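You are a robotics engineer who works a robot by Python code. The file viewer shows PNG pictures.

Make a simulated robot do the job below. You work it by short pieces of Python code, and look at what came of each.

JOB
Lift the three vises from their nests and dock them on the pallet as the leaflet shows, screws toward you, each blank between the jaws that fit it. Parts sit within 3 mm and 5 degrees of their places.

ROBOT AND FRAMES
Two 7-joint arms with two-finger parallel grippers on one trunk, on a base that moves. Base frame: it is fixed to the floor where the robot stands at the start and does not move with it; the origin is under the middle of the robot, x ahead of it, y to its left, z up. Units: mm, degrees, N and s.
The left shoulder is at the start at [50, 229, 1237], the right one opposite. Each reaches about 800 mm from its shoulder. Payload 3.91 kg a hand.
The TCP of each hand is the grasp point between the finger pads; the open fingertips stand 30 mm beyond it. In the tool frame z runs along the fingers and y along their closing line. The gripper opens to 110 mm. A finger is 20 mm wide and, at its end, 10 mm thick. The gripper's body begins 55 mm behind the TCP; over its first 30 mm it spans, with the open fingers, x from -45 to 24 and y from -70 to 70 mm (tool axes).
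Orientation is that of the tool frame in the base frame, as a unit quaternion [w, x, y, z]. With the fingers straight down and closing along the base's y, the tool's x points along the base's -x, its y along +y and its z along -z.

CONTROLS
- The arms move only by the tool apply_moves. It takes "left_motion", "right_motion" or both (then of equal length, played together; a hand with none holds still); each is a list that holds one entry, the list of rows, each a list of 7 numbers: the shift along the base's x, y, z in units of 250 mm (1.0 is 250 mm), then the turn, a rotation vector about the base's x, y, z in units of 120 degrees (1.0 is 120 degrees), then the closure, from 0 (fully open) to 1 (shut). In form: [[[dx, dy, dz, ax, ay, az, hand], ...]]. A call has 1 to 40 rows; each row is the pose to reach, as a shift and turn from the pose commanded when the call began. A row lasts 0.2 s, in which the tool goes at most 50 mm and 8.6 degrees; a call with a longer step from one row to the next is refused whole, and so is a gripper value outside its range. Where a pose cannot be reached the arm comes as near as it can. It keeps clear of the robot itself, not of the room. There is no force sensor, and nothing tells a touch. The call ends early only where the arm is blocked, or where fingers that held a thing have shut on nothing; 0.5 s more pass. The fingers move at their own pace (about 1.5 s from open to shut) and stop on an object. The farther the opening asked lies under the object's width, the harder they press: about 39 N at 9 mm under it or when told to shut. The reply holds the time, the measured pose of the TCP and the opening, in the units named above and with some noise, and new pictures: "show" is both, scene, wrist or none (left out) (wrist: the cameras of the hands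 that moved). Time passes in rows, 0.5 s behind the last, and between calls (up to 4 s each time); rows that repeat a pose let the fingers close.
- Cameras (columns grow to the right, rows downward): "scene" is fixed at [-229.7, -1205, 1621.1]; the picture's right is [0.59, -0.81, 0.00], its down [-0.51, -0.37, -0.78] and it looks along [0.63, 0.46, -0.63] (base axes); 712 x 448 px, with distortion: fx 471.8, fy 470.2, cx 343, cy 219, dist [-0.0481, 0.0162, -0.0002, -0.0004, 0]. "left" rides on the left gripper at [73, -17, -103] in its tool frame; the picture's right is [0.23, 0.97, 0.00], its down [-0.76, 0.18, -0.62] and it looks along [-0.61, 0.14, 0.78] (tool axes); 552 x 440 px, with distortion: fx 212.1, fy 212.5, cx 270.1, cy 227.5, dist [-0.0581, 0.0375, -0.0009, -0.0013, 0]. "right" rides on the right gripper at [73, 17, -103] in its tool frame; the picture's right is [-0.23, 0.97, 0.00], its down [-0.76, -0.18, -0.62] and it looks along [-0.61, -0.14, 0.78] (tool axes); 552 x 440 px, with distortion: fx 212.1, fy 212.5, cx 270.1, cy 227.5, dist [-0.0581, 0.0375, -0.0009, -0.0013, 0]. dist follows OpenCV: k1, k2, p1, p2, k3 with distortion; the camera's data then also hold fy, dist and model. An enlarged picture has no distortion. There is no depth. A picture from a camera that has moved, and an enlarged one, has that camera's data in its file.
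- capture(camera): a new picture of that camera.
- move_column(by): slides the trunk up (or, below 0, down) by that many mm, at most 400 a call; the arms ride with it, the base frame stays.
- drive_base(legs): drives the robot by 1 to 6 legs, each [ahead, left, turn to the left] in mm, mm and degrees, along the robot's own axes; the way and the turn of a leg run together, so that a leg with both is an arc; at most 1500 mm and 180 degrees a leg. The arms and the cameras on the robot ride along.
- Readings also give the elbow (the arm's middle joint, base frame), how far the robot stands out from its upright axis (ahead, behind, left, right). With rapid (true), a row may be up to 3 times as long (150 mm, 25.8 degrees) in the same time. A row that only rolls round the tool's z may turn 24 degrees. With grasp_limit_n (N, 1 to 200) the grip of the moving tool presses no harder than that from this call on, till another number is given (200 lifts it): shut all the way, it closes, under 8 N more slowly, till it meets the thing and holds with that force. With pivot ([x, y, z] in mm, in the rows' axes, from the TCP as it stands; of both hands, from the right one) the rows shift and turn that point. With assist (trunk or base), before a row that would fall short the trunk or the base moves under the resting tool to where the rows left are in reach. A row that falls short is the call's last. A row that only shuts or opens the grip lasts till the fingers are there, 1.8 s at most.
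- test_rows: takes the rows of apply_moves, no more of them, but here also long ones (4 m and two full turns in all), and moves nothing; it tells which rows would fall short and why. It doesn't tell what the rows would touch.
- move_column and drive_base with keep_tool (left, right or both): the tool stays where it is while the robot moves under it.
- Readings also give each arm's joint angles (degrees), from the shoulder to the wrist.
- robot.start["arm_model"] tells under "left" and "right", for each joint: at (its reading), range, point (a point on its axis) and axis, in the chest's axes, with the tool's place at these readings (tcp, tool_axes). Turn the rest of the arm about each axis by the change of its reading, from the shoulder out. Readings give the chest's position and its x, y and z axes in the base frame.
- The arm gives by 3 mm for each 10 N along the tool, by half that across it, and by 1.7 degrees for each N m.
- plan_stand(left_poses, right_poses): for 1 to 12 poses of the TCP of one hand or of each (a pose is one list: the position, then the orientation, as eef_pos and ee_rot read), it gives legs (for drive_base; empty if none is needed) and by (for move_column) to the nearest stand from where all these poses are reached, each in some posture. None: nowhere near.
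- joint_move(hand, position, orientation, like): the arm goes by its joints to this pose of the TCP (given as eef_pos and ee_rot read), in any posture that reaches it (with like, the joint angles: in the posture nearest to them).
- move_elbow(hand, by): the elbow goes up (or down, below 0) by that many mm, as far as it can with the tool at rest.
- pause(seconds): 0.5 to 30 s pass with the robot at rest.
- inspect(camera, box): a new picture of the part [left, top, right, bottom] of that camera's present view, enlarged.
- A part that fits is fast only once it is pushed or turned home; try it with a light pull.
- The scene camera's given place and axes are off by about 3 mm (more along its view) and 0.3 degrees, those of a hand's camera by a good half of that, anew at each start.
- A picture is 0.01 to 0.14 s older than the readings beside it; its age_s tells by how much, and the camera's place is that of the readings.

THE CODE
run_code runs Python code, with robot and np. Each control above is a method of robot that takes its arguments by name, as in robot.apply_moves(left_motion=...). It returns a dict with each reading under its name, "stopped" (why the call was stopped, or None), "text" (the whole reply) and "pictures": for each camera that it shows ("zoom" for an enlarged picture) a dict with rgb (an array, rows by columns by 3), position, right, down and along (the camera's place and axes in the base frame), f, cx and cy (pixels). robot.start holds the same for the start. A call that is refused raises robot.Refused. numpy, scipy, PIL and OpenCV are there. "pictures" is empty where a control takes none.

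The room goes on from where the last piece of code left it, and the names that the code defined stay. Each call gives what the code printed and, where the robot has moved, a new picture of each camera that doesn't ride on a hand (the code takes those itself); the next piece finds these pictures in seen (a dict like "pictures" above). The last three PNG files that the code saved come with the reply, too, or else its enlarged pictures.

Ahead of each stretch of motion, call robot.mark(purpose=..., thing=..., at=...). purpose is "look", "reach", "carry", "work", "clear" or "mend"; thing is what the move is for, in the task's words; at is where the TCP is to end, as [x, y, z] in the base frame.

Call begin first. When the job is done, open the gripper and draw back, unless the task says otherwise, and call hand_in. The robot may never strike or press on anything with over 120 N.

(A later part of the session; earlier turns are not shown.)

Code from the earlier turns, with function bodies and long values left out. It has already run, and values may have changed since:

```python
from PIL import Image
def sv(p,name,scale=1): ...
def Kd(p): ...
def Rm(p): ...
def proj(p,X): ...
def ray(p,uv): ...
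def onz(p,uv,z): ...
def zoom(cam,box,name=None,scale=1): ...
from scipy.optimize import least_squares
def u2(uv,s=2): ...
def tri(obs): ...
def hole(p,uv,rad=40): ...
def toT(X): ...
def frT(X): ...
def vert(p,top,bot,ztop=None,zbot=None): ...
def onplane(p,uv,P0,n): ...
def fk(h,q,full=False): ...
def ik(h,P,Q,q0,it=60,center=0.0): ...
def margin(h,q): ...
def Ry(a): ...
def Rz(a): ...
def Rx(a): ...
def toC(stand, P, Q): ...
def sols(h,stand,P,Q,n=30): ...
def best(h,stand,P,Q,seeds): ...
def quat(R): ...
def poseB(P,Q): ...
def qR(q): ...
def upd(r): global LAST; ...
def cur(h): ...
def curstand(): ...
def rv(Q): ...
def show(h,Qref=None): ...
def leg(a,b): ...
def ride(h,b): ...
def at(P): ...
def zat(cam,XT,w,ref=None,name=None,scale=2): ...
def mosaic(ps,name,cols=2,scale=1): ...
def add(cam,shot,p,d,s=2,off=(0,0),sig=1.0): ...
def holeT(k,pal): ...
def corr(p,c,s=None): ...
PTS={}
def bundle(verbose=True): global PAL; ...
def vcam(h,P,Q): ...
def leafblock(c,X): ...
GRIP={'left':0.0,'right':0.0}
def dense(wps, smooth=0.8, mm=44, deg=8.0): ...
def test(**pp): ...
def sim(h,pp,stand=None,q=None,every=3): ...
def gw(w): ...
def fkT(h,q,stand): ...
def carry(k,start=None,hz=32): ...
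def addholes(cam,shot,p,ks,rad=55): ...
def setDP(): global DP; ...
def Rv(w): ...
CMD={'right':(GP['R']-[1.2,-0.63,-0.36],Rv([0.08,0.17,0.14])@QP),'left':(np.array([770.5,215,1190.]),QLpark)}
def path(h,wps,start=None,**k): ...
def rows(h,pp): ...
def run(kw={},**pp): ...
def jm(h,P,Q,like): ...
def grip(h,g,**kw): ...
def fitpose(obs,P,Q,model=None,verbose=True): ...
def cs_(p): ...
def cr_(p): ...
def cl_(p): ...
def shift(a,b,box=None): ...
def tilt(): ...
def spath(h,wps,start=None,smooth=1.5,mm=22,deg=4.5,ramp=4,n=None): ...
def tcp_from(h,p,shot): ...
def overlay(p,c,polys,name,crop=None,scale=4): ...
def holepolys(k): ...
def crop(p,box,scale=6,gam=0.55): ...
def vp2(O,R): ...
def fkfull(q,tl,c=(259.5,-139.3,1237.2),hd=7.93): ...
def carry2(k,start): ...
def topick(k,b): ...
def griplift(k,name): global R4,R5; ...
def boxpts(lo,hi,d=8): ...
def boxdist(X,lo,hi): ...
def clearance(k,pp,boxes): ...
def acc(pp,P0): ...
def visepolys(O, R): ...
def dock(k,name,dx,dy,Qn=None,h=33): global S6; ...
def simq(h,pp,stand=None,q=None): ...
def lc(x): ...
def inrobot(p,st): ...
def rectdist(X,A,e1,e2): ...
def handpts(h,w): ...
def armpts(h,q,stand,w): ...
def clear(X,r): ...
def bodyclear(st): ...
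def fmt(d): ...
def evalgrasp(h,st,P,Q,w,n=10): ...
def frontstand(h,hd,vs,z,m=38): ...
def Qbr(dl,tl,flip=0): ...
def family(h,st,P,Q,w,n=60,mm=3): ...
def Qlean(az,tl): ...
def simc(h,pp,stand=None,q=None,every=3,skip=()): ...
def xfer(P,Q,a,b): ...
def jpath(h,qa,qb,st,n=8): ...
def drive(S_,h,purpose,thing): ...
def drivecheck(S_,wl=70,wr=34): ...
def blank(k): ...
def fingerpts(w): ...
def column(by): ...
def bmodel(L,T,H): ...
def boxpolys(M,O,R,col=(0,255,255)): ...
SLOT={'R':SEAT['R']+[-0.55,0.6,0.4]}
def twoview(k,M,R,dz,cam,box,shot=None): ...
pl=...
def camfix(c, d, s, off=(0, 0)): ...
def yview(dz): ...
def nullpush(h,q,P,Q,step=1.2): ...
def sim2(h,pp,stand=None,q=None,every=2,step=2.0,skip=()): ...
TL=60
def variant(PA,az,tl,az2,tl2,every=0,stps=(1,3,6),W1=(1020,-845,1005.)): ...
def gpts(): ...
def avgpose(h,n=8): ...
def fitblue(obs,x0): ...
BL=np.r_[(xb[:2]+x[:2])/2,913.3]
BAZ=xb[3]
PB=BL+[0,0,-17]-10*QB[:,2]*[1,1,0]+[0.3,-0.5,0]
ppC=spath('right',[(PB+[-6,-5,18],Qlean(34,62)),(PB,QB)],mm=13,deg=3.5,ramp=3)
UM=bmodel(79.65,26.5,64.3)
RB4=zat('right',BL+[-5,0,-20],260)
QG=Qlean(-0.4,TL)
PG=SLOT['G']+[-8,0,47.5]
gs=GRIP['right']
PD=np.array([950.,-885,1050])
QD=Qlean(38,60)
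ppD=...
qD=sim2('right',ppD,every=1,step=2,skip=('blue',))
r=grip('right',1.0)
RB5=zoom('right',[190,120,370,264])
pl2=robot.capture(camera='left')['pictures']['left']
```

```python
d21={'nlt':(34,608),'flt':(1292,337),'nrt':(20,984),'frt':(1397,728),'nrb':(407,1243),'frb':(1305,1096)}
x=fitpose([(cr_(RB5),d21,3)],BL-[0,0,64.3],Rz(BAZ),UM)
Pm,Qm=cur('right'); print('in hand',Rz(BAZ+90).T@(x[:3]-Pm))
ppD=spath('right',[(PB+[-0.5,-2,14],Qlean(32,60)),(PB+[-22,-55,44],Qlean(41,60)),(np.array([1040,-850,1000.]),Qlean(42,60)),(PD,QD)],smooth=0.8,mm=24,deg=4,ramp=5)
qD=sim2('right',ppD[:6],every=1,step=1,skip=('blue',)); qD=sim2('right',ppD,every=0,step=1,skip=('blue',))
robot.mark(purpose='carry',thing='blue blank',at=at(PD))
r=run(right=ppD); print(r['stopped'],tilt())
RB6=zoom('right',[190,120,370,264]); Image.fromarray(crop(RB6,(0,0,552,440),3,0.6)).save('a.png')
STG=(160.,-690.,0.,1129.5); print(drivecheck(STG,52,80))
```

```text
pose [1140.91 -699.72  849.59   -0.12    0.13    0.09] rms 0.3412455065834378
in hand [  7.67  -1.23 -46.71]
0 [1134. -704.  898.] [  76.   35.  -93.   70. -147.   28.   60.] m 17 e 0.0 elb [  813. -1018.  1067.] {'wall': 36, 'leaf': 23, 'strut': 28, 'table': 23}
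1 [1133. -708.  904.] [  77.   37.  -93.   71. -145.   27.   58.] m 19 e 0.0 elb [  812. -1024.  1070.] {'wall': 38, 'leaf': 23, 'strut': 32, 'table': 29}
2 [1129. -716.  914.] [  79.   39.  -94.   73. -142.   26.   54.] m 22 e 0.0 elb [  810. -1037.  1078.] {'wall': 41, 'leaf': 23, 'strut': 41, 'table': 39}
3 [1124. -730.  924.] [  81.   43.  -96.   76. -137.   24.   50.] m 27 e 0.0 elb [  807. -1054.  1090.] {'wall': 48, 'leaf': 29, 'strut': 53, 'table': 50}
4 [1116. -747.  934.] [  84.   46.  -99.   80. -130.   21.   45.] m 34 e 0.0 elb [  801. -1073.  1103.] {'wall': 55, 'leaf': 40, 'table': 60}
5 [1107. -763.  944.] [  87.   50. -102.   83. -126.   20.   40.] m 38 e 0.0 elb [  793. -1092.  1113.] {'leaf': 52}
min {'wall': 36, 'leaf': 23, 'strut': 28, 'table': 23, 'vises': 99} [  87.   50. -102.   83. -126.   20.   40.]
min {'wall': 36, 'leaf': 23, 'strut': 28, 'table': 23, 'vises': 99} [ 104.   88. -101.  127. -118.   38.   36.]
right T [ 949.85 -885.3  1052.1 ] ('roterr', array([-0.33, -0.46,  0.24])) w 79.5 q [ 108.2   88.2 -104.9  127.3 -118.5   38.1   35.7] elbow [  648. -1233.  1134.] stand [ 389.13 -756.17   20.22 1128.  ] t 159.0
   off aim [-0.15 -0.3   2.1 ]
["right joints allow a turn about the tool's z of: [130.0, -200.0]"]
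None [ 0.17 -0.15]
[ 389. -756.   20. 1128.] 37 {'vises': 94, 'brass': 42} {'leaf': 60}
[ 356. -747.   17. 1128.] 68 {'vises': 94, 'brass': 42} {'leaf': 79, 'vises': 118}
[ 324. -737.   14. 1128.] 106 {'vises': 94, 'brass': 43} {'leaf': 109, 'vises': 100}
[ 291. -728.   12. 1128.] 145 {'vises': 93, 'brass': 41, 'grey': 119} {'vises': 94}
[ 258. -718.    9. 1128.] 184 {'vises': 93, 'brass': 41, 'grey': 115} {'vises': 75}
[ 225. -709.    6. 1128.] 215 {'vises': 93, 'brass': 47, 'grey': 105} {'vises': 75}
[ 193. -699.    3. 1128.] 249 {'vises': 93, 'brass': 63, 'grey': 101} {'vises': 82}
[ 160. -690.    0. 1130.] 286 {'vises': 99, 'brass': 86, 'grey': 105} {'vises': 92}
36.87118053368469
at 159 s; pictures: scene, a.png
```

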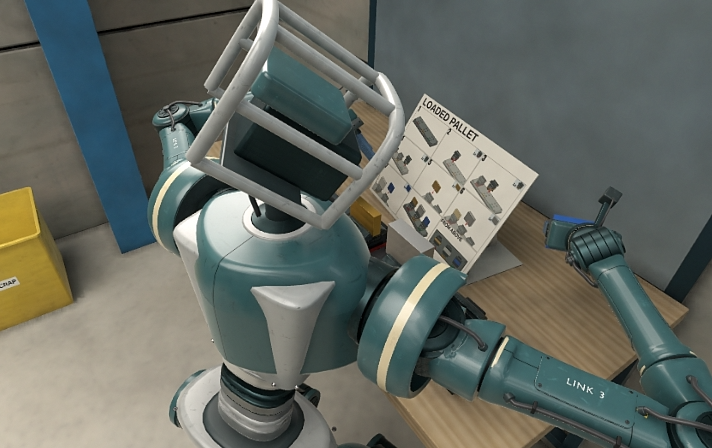

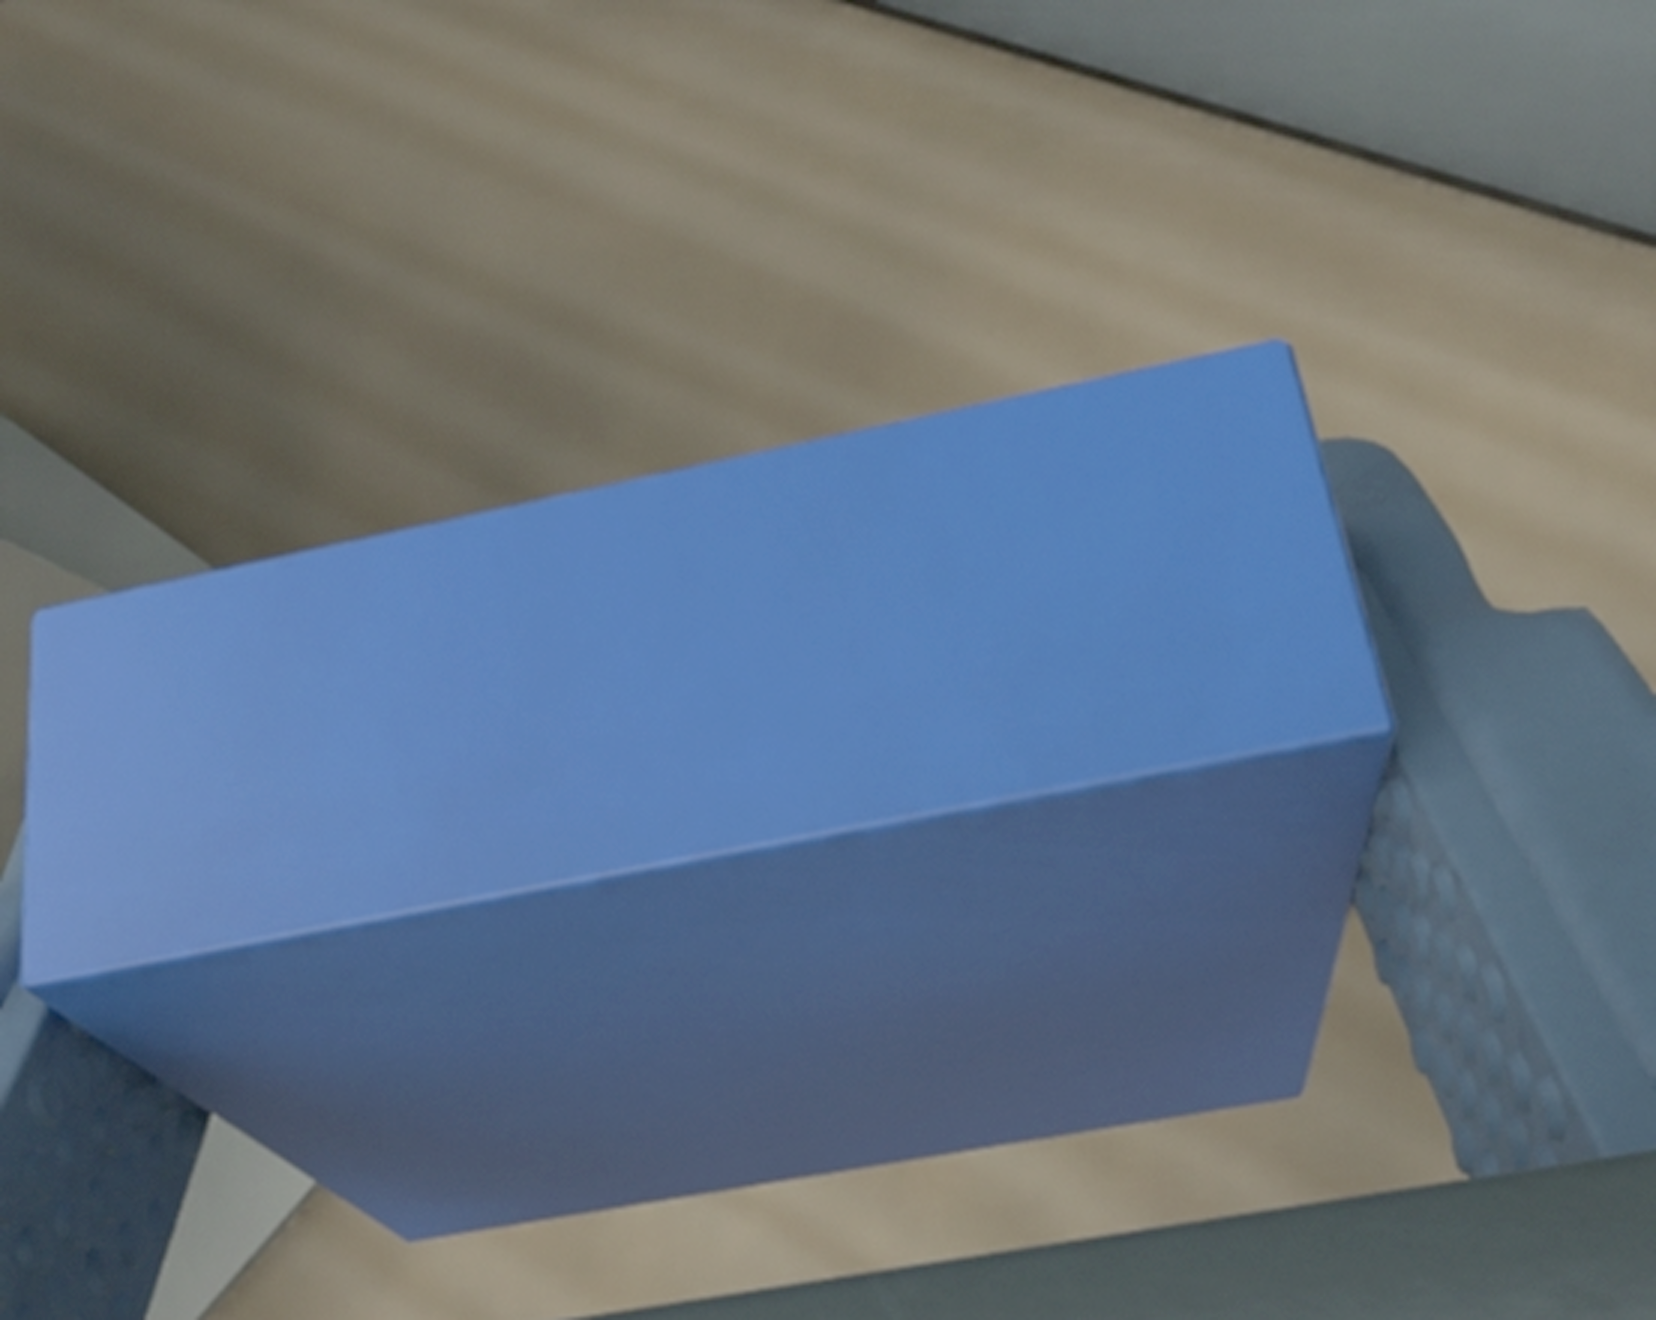

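```python
overlay(pl,cl_(pl),[(np.array([(217,-1207,z) for z in list(range(0,1000,100))+list(range(900,-1,-100))],float),(255,0,0))],'a.png',None,2)
```

```text
at 159 s; pictures: a.png
```

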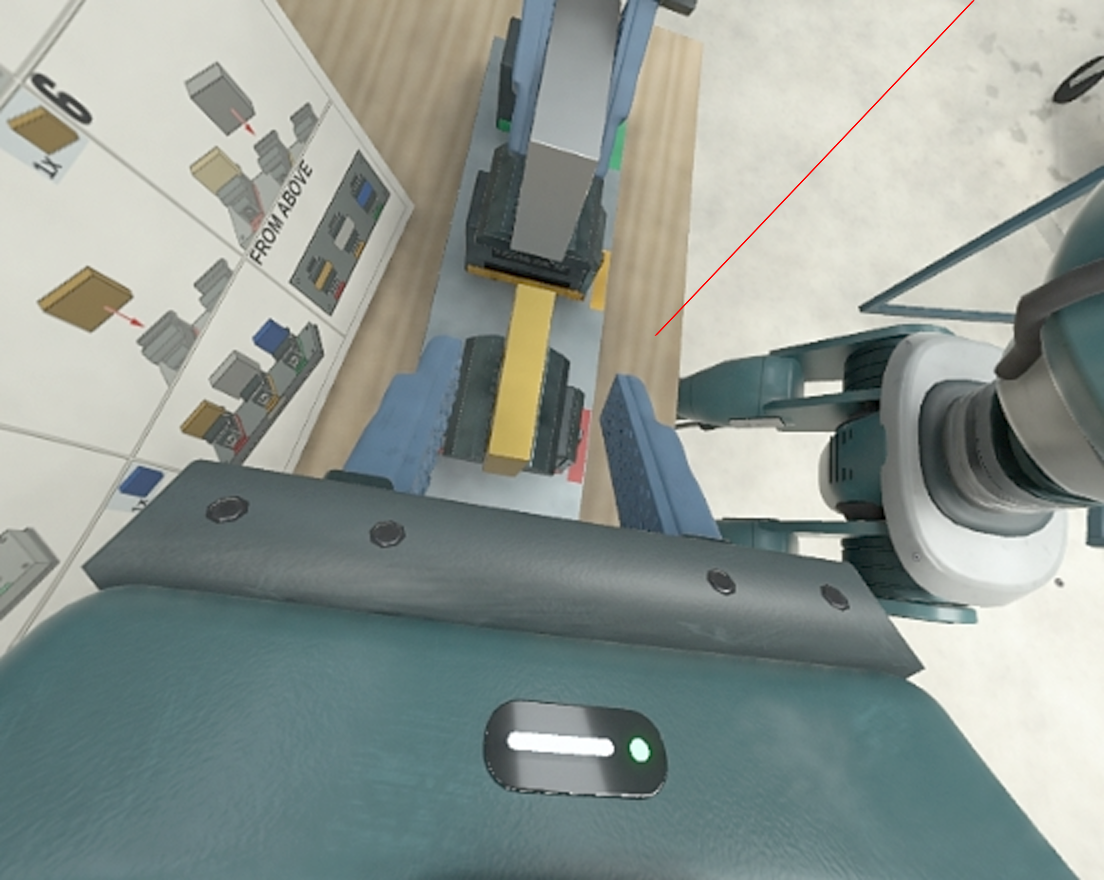

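```python
STG=(170.,-675.,0.,1128.)
drive(STG,'right','carry','blue blank')
pr=robot.capture(camera='right')['pictures']['right']; sv(pr,'a.png',2)
pl3=robot.capture(camera='left')['pictures']['left']; sv(pl3,'b.png',2)
PG=SLOT['G']+[-7.9,0.3,46.8]; PGh=PG+[0,0,12]
ppE=spath('right',[(PG+[-3,-12,48],QG),(PG+[0,0,28],QG),(PGh,QG)],smooth=1.0,mm=20,deg=4,ramp=5)
sim2('right',ppE,every=2,step=2,skip=('blue',)); test(right=ppE+[(PG,QG,1)])
```

```text
right pred-meas [-0.83  0.08  1.4 ] [ 0.4   0.31 -0.15]
right T [ 649.06 -991.02 1049.9 ]  w 79.5 q [ 108.2   88.2 -105.   127.2 -118.4   38.1   35.7] elbow [  246. -1215.  1133.] stand [ 166.41 -676.28    0.   1129.3 ] t 161.0
left pred-meas [-2.28  1.64  2.37] [ 0.28 -0.46 -0.1 ]
left T [ 590.99 -537.83 1075.8 ]  w 52.0 q [ 87.9  61.7 -74.5 110.4 -52.6  64.4 -43.7] elbow [ 383. -184. 1128.] stand [ 166.41 -676.28    0.   1129.3 ] t 161.0
0 [ 649. -990. 1050.] [ 108.   88. -105.  127. -119.   38.   37.] m 17 e 0.0 elb [  248. -1214.  1134.] {}
2 [ 655. -974. 1049.] [ 108.   84. -105.  128. -127.   41.   47.] m 16 e 0.0 elb [  267. -1212.  1140.] {}
4 [ 665. -945. 1048.] [ 106.   77. -105.  130. -136.   48.   62.] m 14 e 0.0 elb [  305. -1202.  1150.] {}
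6 [ 676. -913. 1046.] [ 102.   68. -101.  129. -142.   58.   73.] m 15 e 0.0 elb [  351. -1184.  1154.] {}
8 [ 687. -881. 1042.] [ 103.   58. -103.  127. -146.   66.   83.] m 17 e 0.0 elb [  394. -1158.  1166.] {}
10 [ 695. -858. 1024.] [ 103.   51. -107.  125. -149.   70.   90.] m 15 e 0.0 elb [  423. -1134.  1170.] {'vises': 44}
12 [ 696. -853. 1008.] [ 103.   49. -110.  124. -151.   70.   94.] m 13 e 0.0 elb [  430. -1127.  1172.] {'vises': 29, 'grey': 59}
13 [ 696. -852. 1007.] [ 104.   49. -112.  124. -151.   69.   95.] m 13 e 0.0 elb [  431. -1125.  1175.] {'vises': 27, 'grey': 58}
min {'vises': 27, 'grey': 58} [ 104.   49. -112.  124. -151.   69.   95.]
every row is in reach
at 161 s; pictures: scene, a.png, b.png
```

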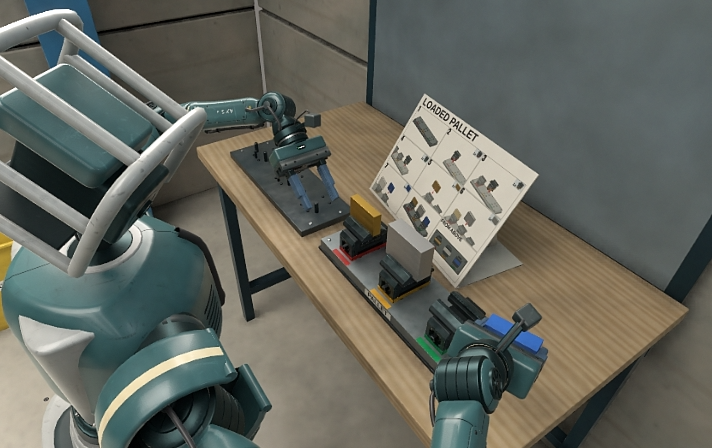

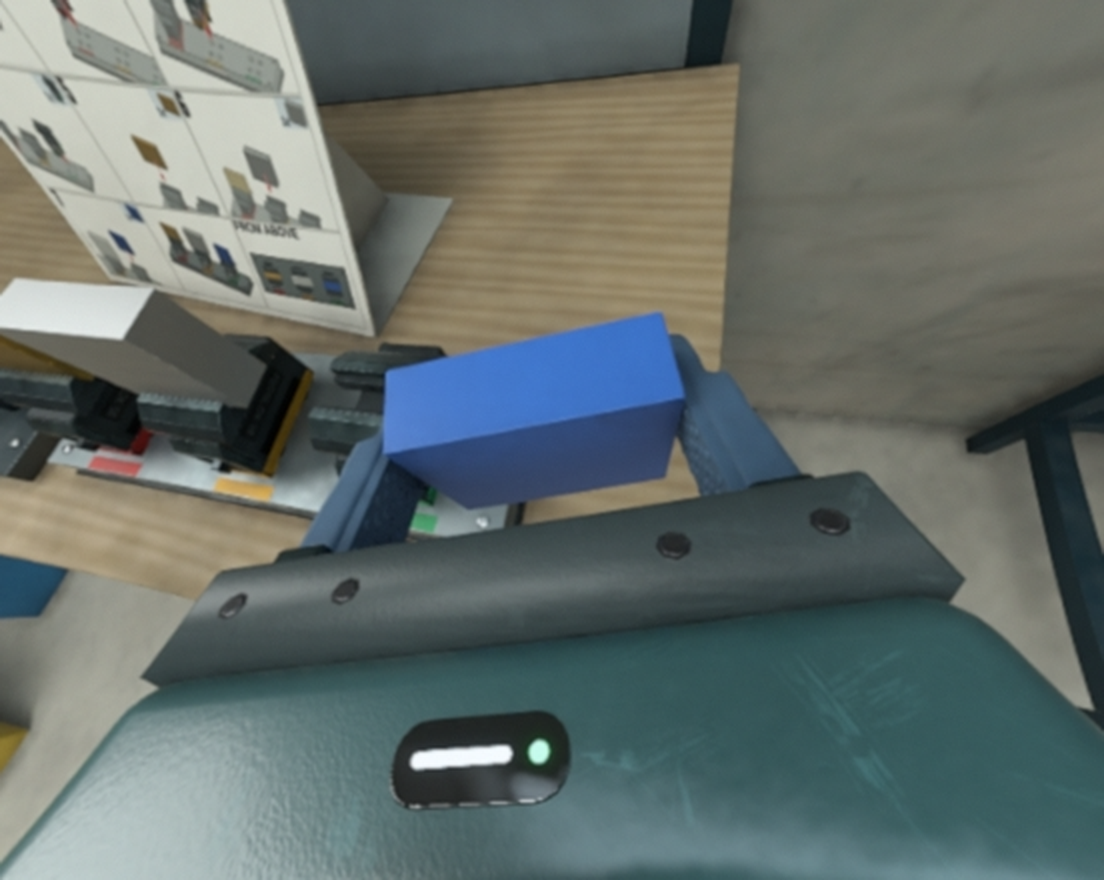

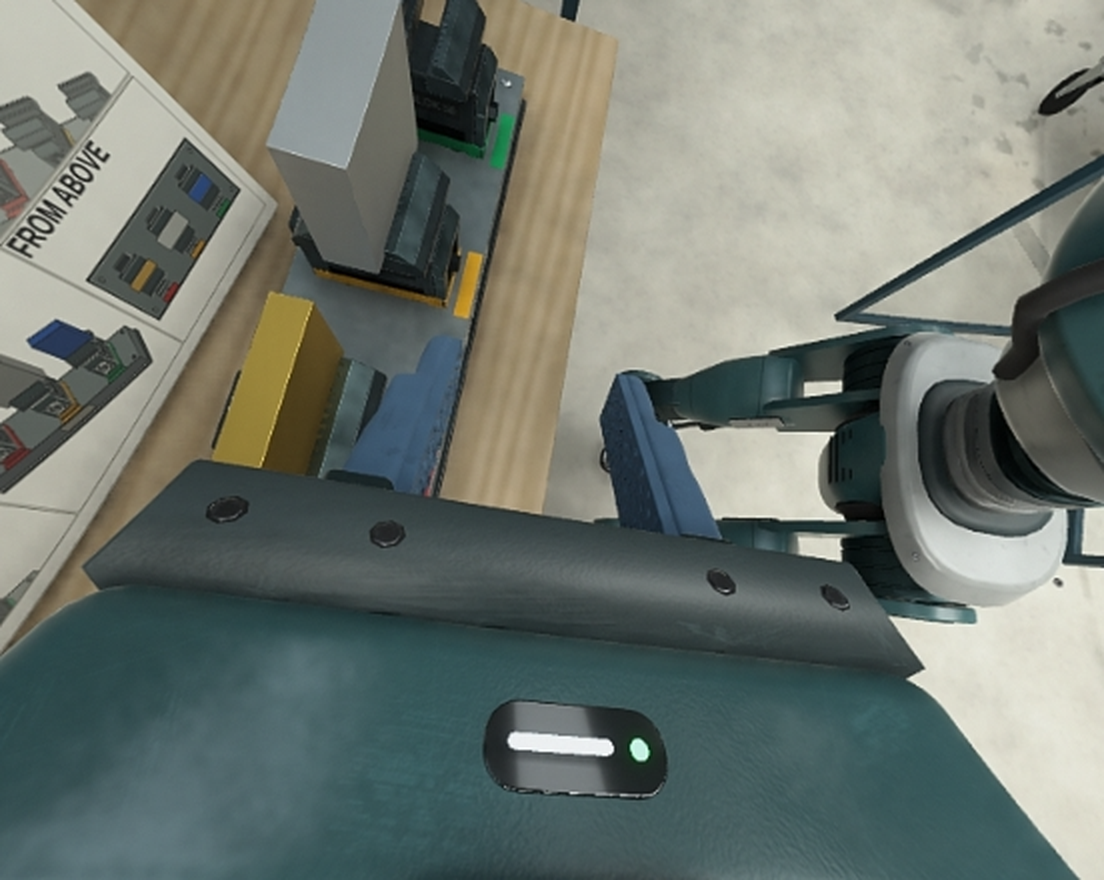

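```python
robot.mark(purpose='carry',thing='blue blank',at=at(PG))
r=run(right=ppE); print(r['stopped'],tilt())
RG_=Rz(-90.4)
def gview(dz):
    s=zat('scene',SLOT['G']+[0,0,10],118); overlay(s,cs_(s),boxpolys(UM,SLOT['G']+[0,0,dz],RG_),'a.png',(150,0,600,448),3)
    p=zoom('right',[205,200,365,328]); overlay(p,cr_(p),[(np.array([PTS[k] for k in ('gc','gd','gj','gi')]),(255,0,0))]*0,'b.png',(0,60,552,300),3)
    l=zoom('left',[180,0,272,74]); overlay(l,cl_(l),[],'c.png',None,2)
    return s,p,l
s,p,l=gview(12)
```

```text
right T [ 696.69 -851.7  1006.7 ] ('roterr', array([-0.65, -0.03,  0.4 ])) w 79.5 q [  98.9   49.8 -105.   124.2 -151.5   71.3   90.2] elbow [  430. -1128.  1155.] stand [ 168.04 -675.23   -0.01 1124.5 ] t 164.2
   off aim [ 0.39  0.8  -0.1 ]
["right joints allow a turn about the tool's z of: [110.0, -290.0]"]
None [ 0.13 -0.06]
at 164 s; pictures: scene, a.png, b.png, c.png
```

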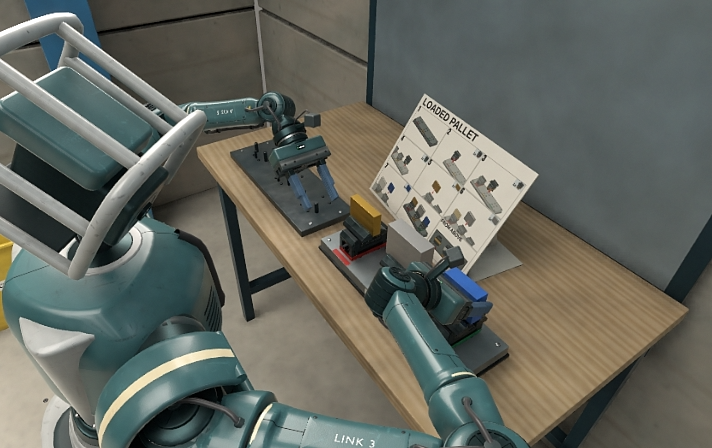

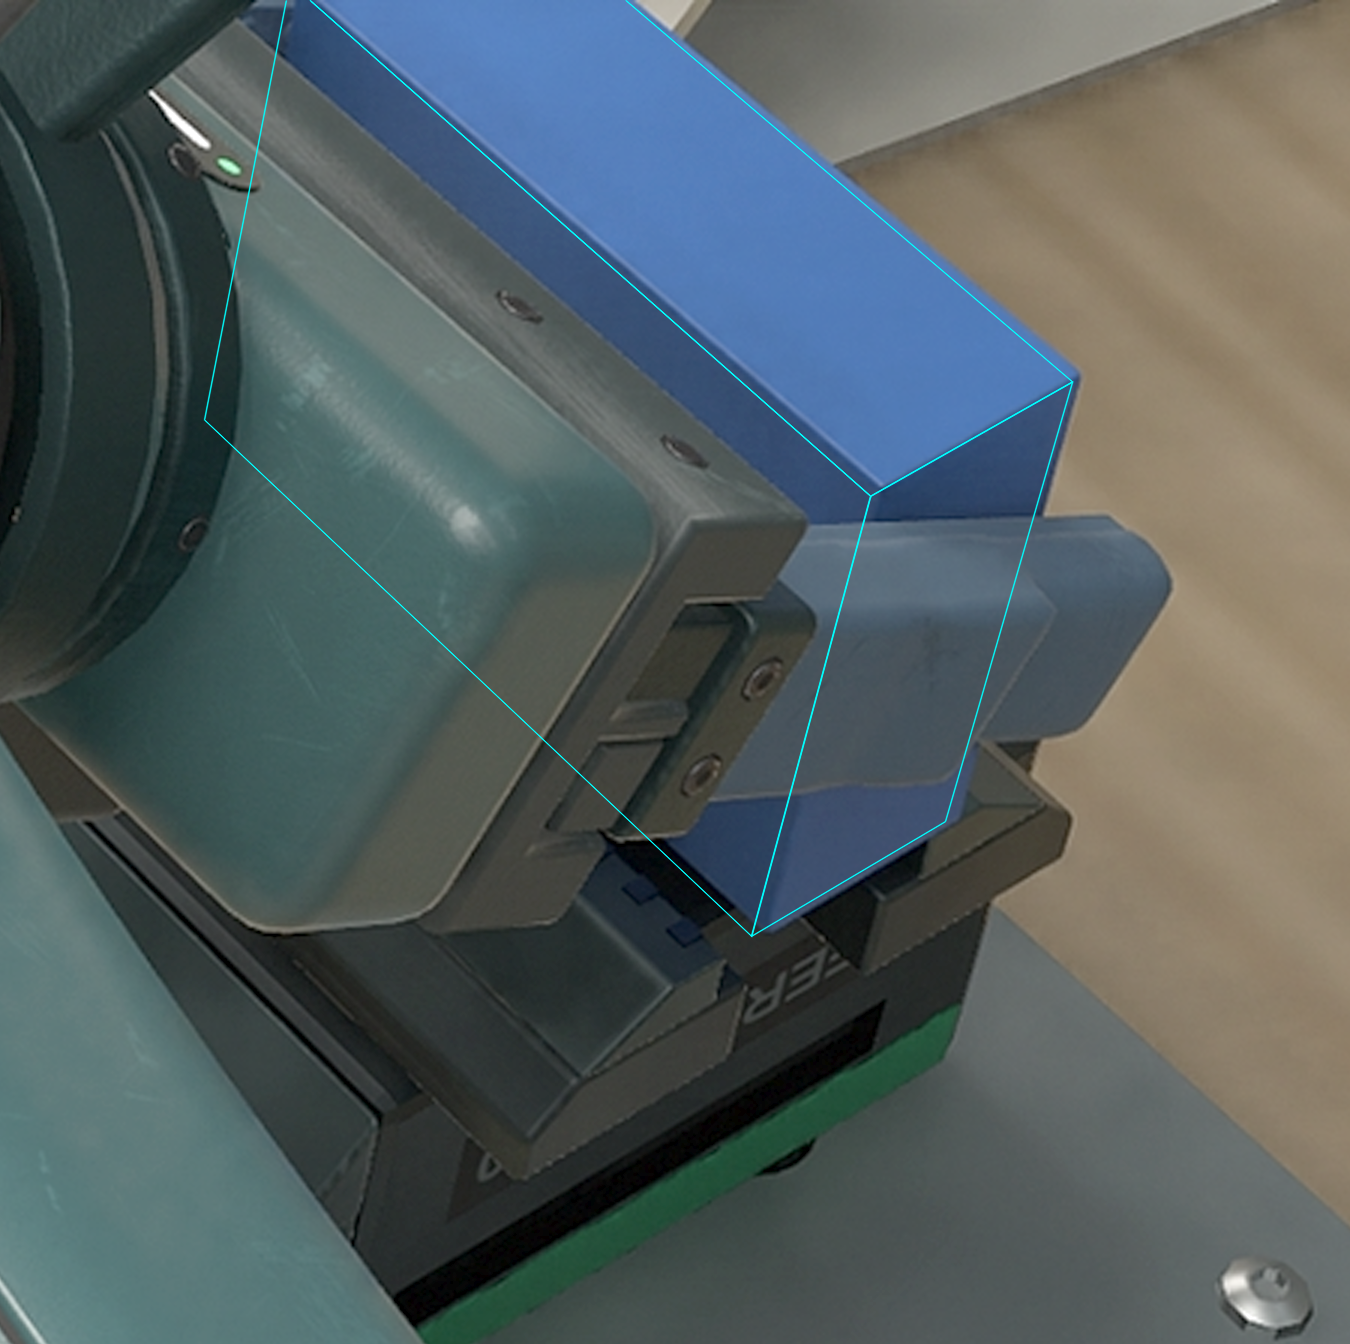

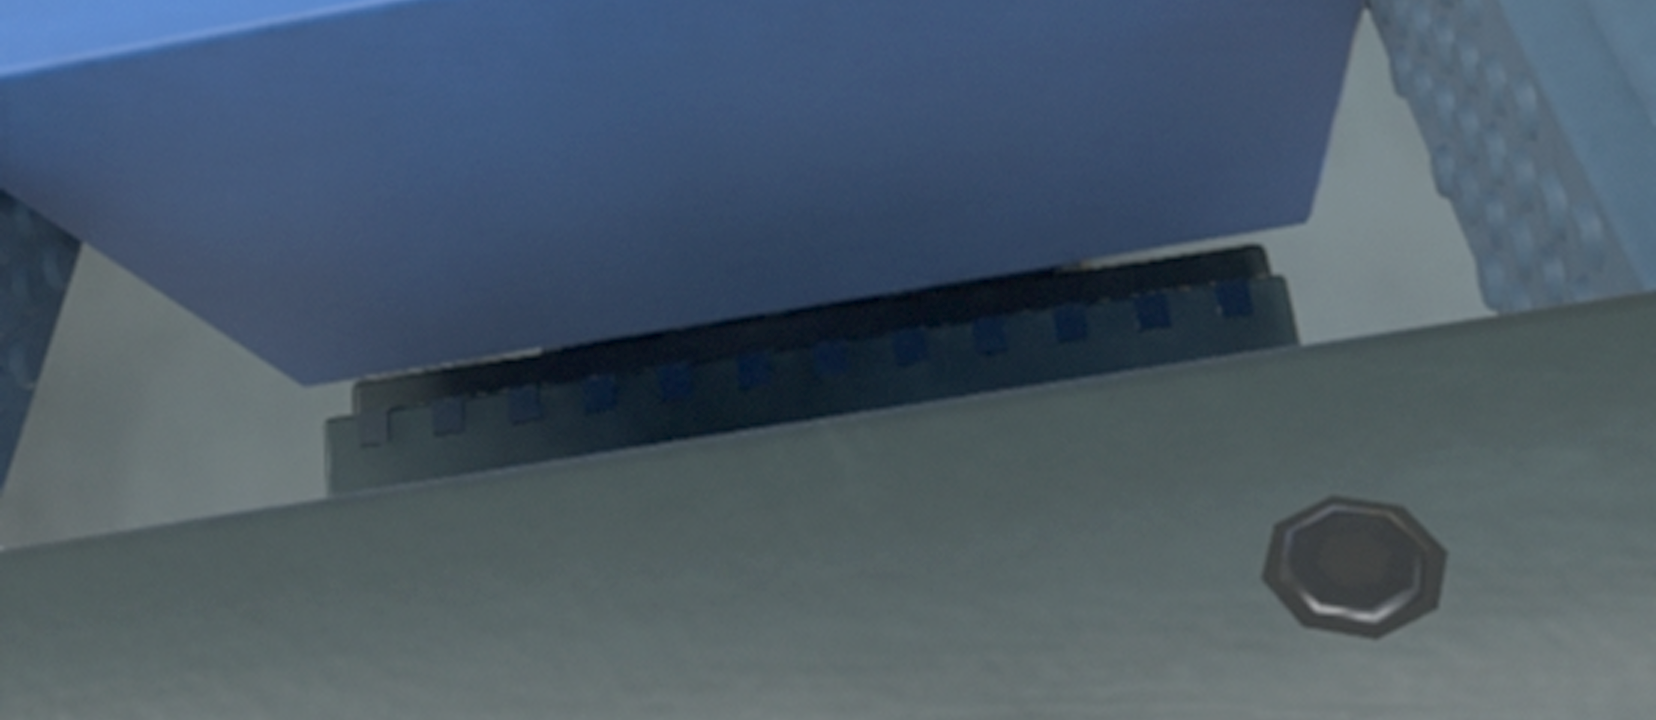

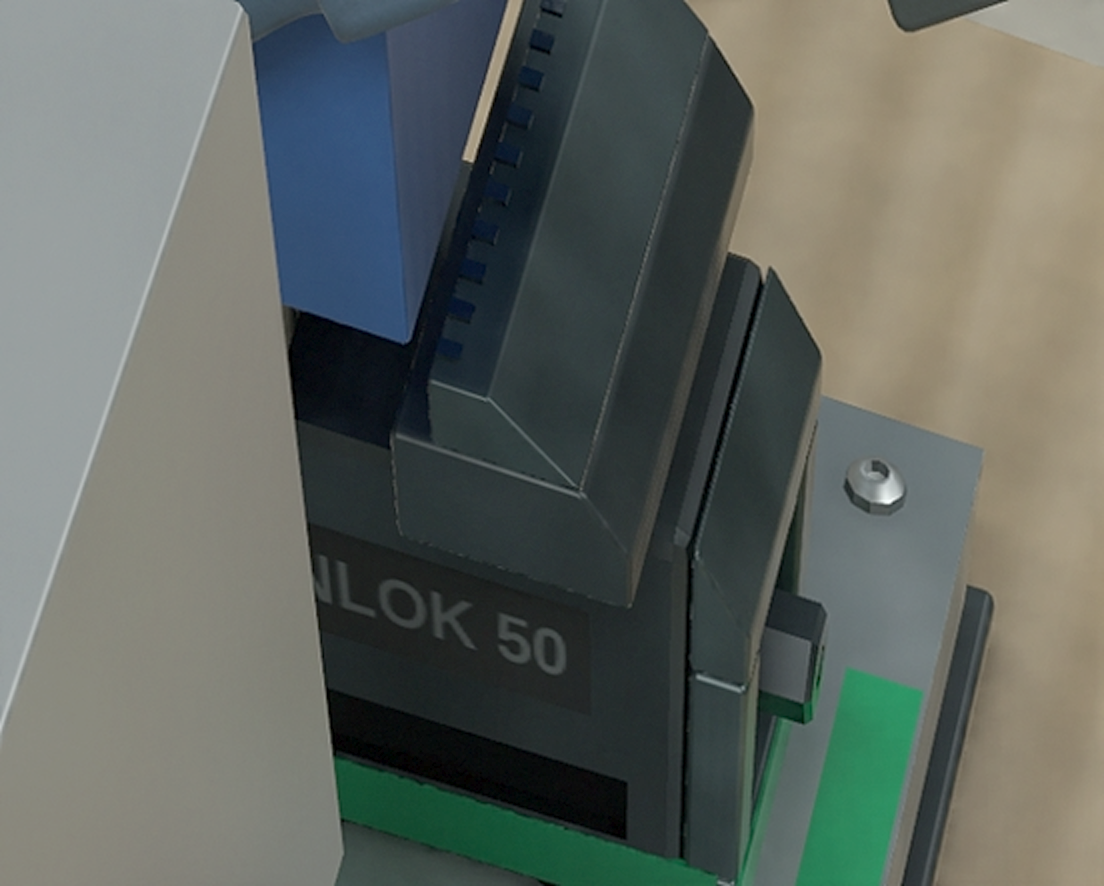

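```python
def joint_fit(views,x0):
    # views: (camera, scale, offset, known points, blank corners, prior sigma, group)
    G=sorted({v[6] for v in views})
    def res(x):
        R=Rv(x[3:6])@RG_; out=[]
        for c,sc,off,kp,bp,sig,gp in views:
            cc=corr(c,np.zeros(6),x[6+6*G.index(gp):12+6*G.index(gp)])
            X=[PTS[k] for k in kp]+[R@np.array(UM[k])+x[:3] for k in bp]
            out.append((proj(cc,frT(np.array(X)))-u2(np.array(list(kp.values())+list(bp.values()),float)+off,sc)).ravel()/0.5)
        for i,gp in enumerate(G):
            sig=[v[5] for v in views if v[6]==gp][0]; out.append(x[6+6*i:12+6*i]/(sig*np.array([1,1,1,.15,.15,.15])))
        return np.concatenate(out)
    r=least_squares(res,np.r_[x0,np.zeros(3+6*len(G))]); sd=np.sqrt(np.diag(np.linalg.inv(r.jac.T@r.jac)))
    print('offset',r.x[:3]-SLOT['G'],'rot',r.x[3:6],'sd',sd[:6],'rms',np.sqrt(np.mean(r.fun**2))); print(r.x[6:].reshape(-1,6)); return r.x
RB7=zoom('right',[190,120,370,264])
x=joint_fit([(cr_(p),3,(0,180),{'gd':(326,419),'gc':(1288,275),'gn4':(599,393),'gn12':(1234,299)},{'nrb':(304,388),'frb':(1309,221)},1,0),
 (cr_(RB7),3,(0,0),{},{'nlt':(32,609),'flt':(1292,338),'nrt':(19,985),'frt':(1397,728)},1,0),
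 (cs_(s),3,(450,0),{'gc':(723,958),'gi':(672,986),'gn12':(685,931)},{'frt':(883,490),'flt':(1083,375),'frb':(767,935),'flb':(963,819)},0.1,1),
 (cl_(l),2,(0,0),{'gd':(429,380),'gn4':(484,232)},{'nrb':(408,346)},1,2)],SLOT['G']+[0,0,12])
sv(RB7,'a.png',3)
```

```text
offset [ 1.33 -0.56 11.43] rot [-0.57  0.06  0.46] sd [0.08 0.08 0.11 0.09 0.11 0.09] rms 0.9080755078995716
[[-0.46 -0.72  0.8   0.03  0.    0.13]
 [ 0.01 -0.    0.   -0.   -0.    0.  ]
 [-0.05  0.05  0.08 -0.02  0.02  0.02]]
at 164 s; pictures: a.png
```

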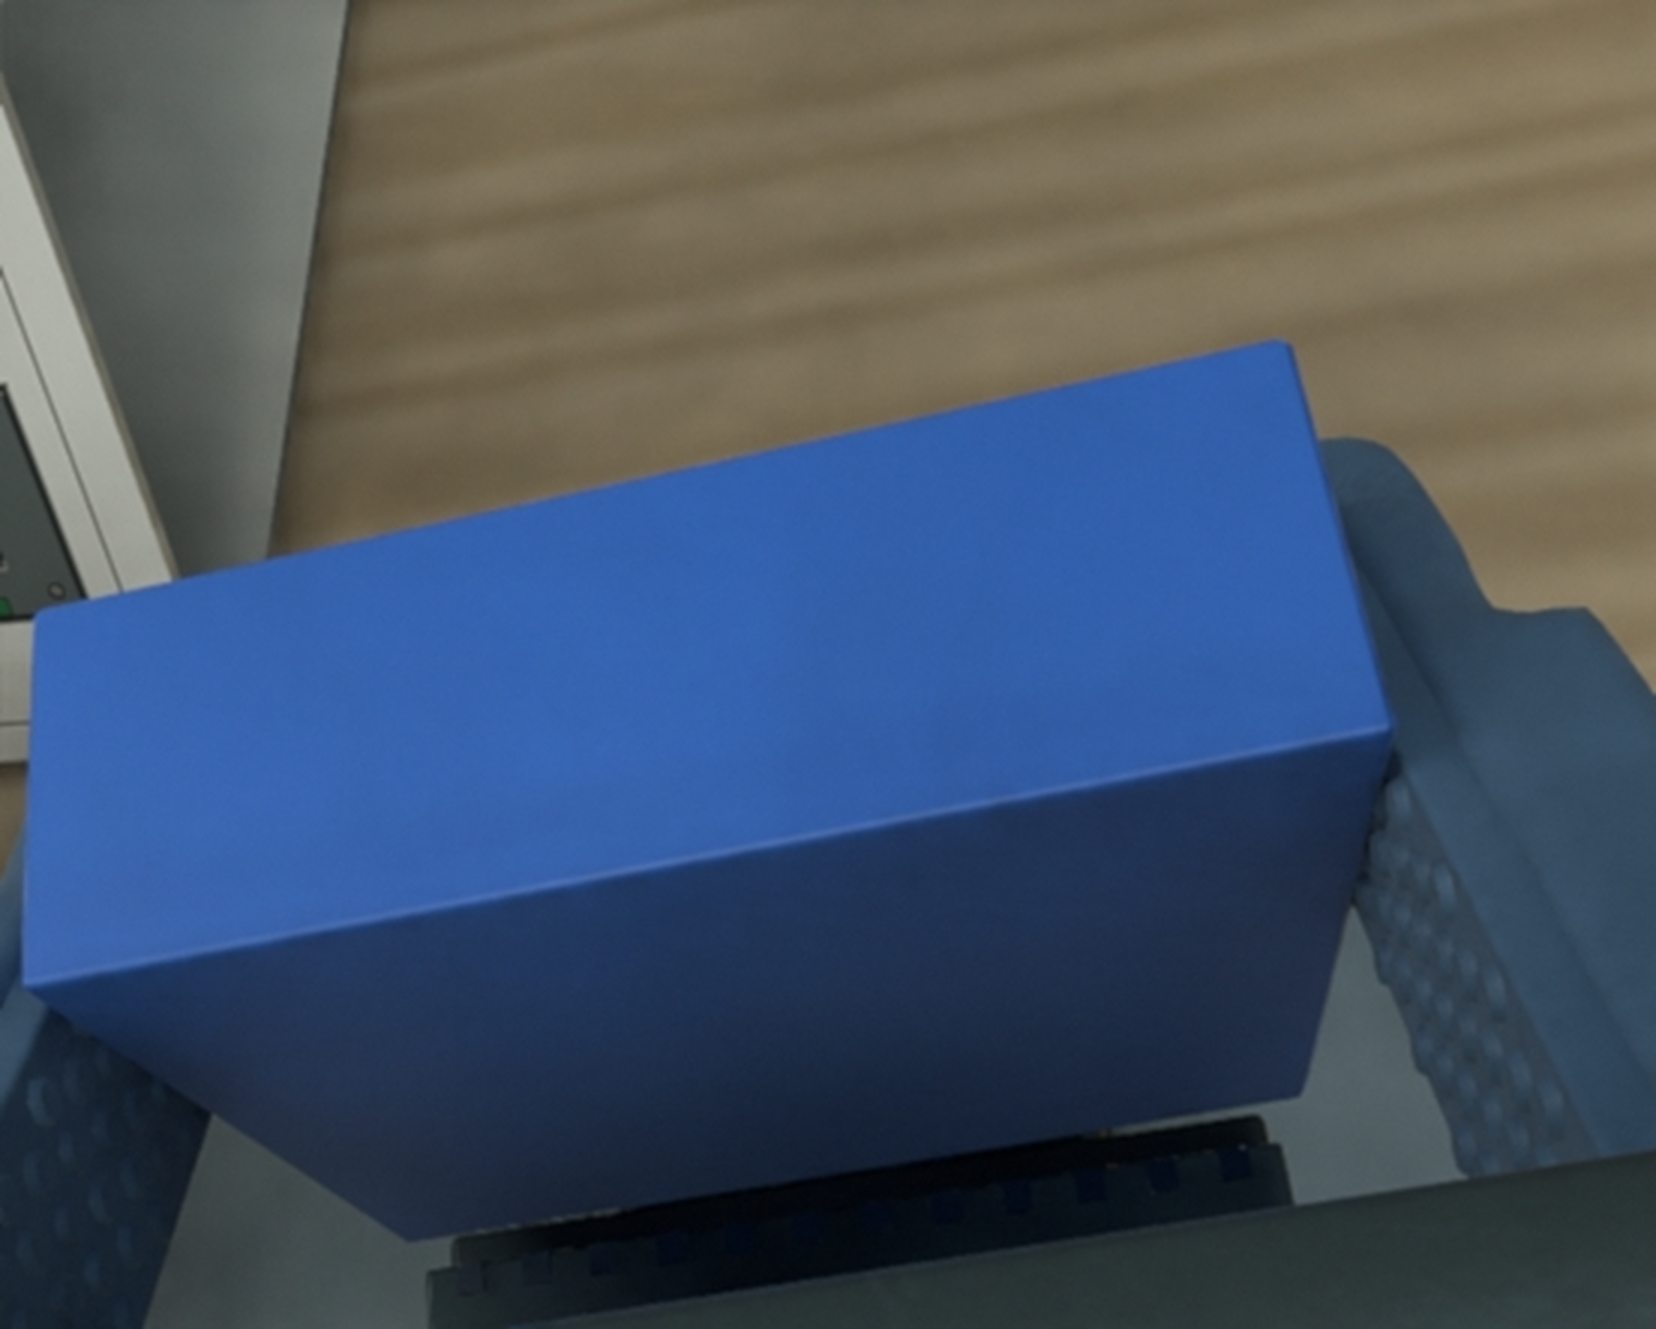

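```python
P,Q=CMD['right']; dR=Rv(-x[3:6]); B0=x[:3].copy(); B1=SLOT['G']+[0,0,B0[2]-SLOT['G'][2]]
P2=B1+dR@(P-B0); Q2=dR@Q; print(P2-P)
pp=[((P+P2)/2+[0,0,-0.2],Rv(-x[3:6]/2)@Q,1)]+[(P2+[0,0,-z],Q2,1) for z in (0.8,1.8,3.0,4.3,5.7,7.0)]
r=run(right=pp); print(r['stopped'],tilt()); s,p,l=gview(4.4)
```

```text
[-1.37  0.16 -0.  ]
right T [ 694.87 -853.36  998.2 ] ('roterr', array([-0.75, -0.2 ,  0.57])) w 79.5 q [  97.7   49.9 -105.2  124.4 -153.    71.4   91.3] elbow [  431. -1128.  1147.] stand [ 168.01 -675.13   -0.01 1124.5 ] t 166.7
   off aim [-0.06 -1.02 -1.6 ]
["right joints allow a turn about the tool's z of: [110.0, -290.0]"]
None [ 0.13 -0.06]
at 167 s; pictures: scene, a.png, b.png, c.png
```

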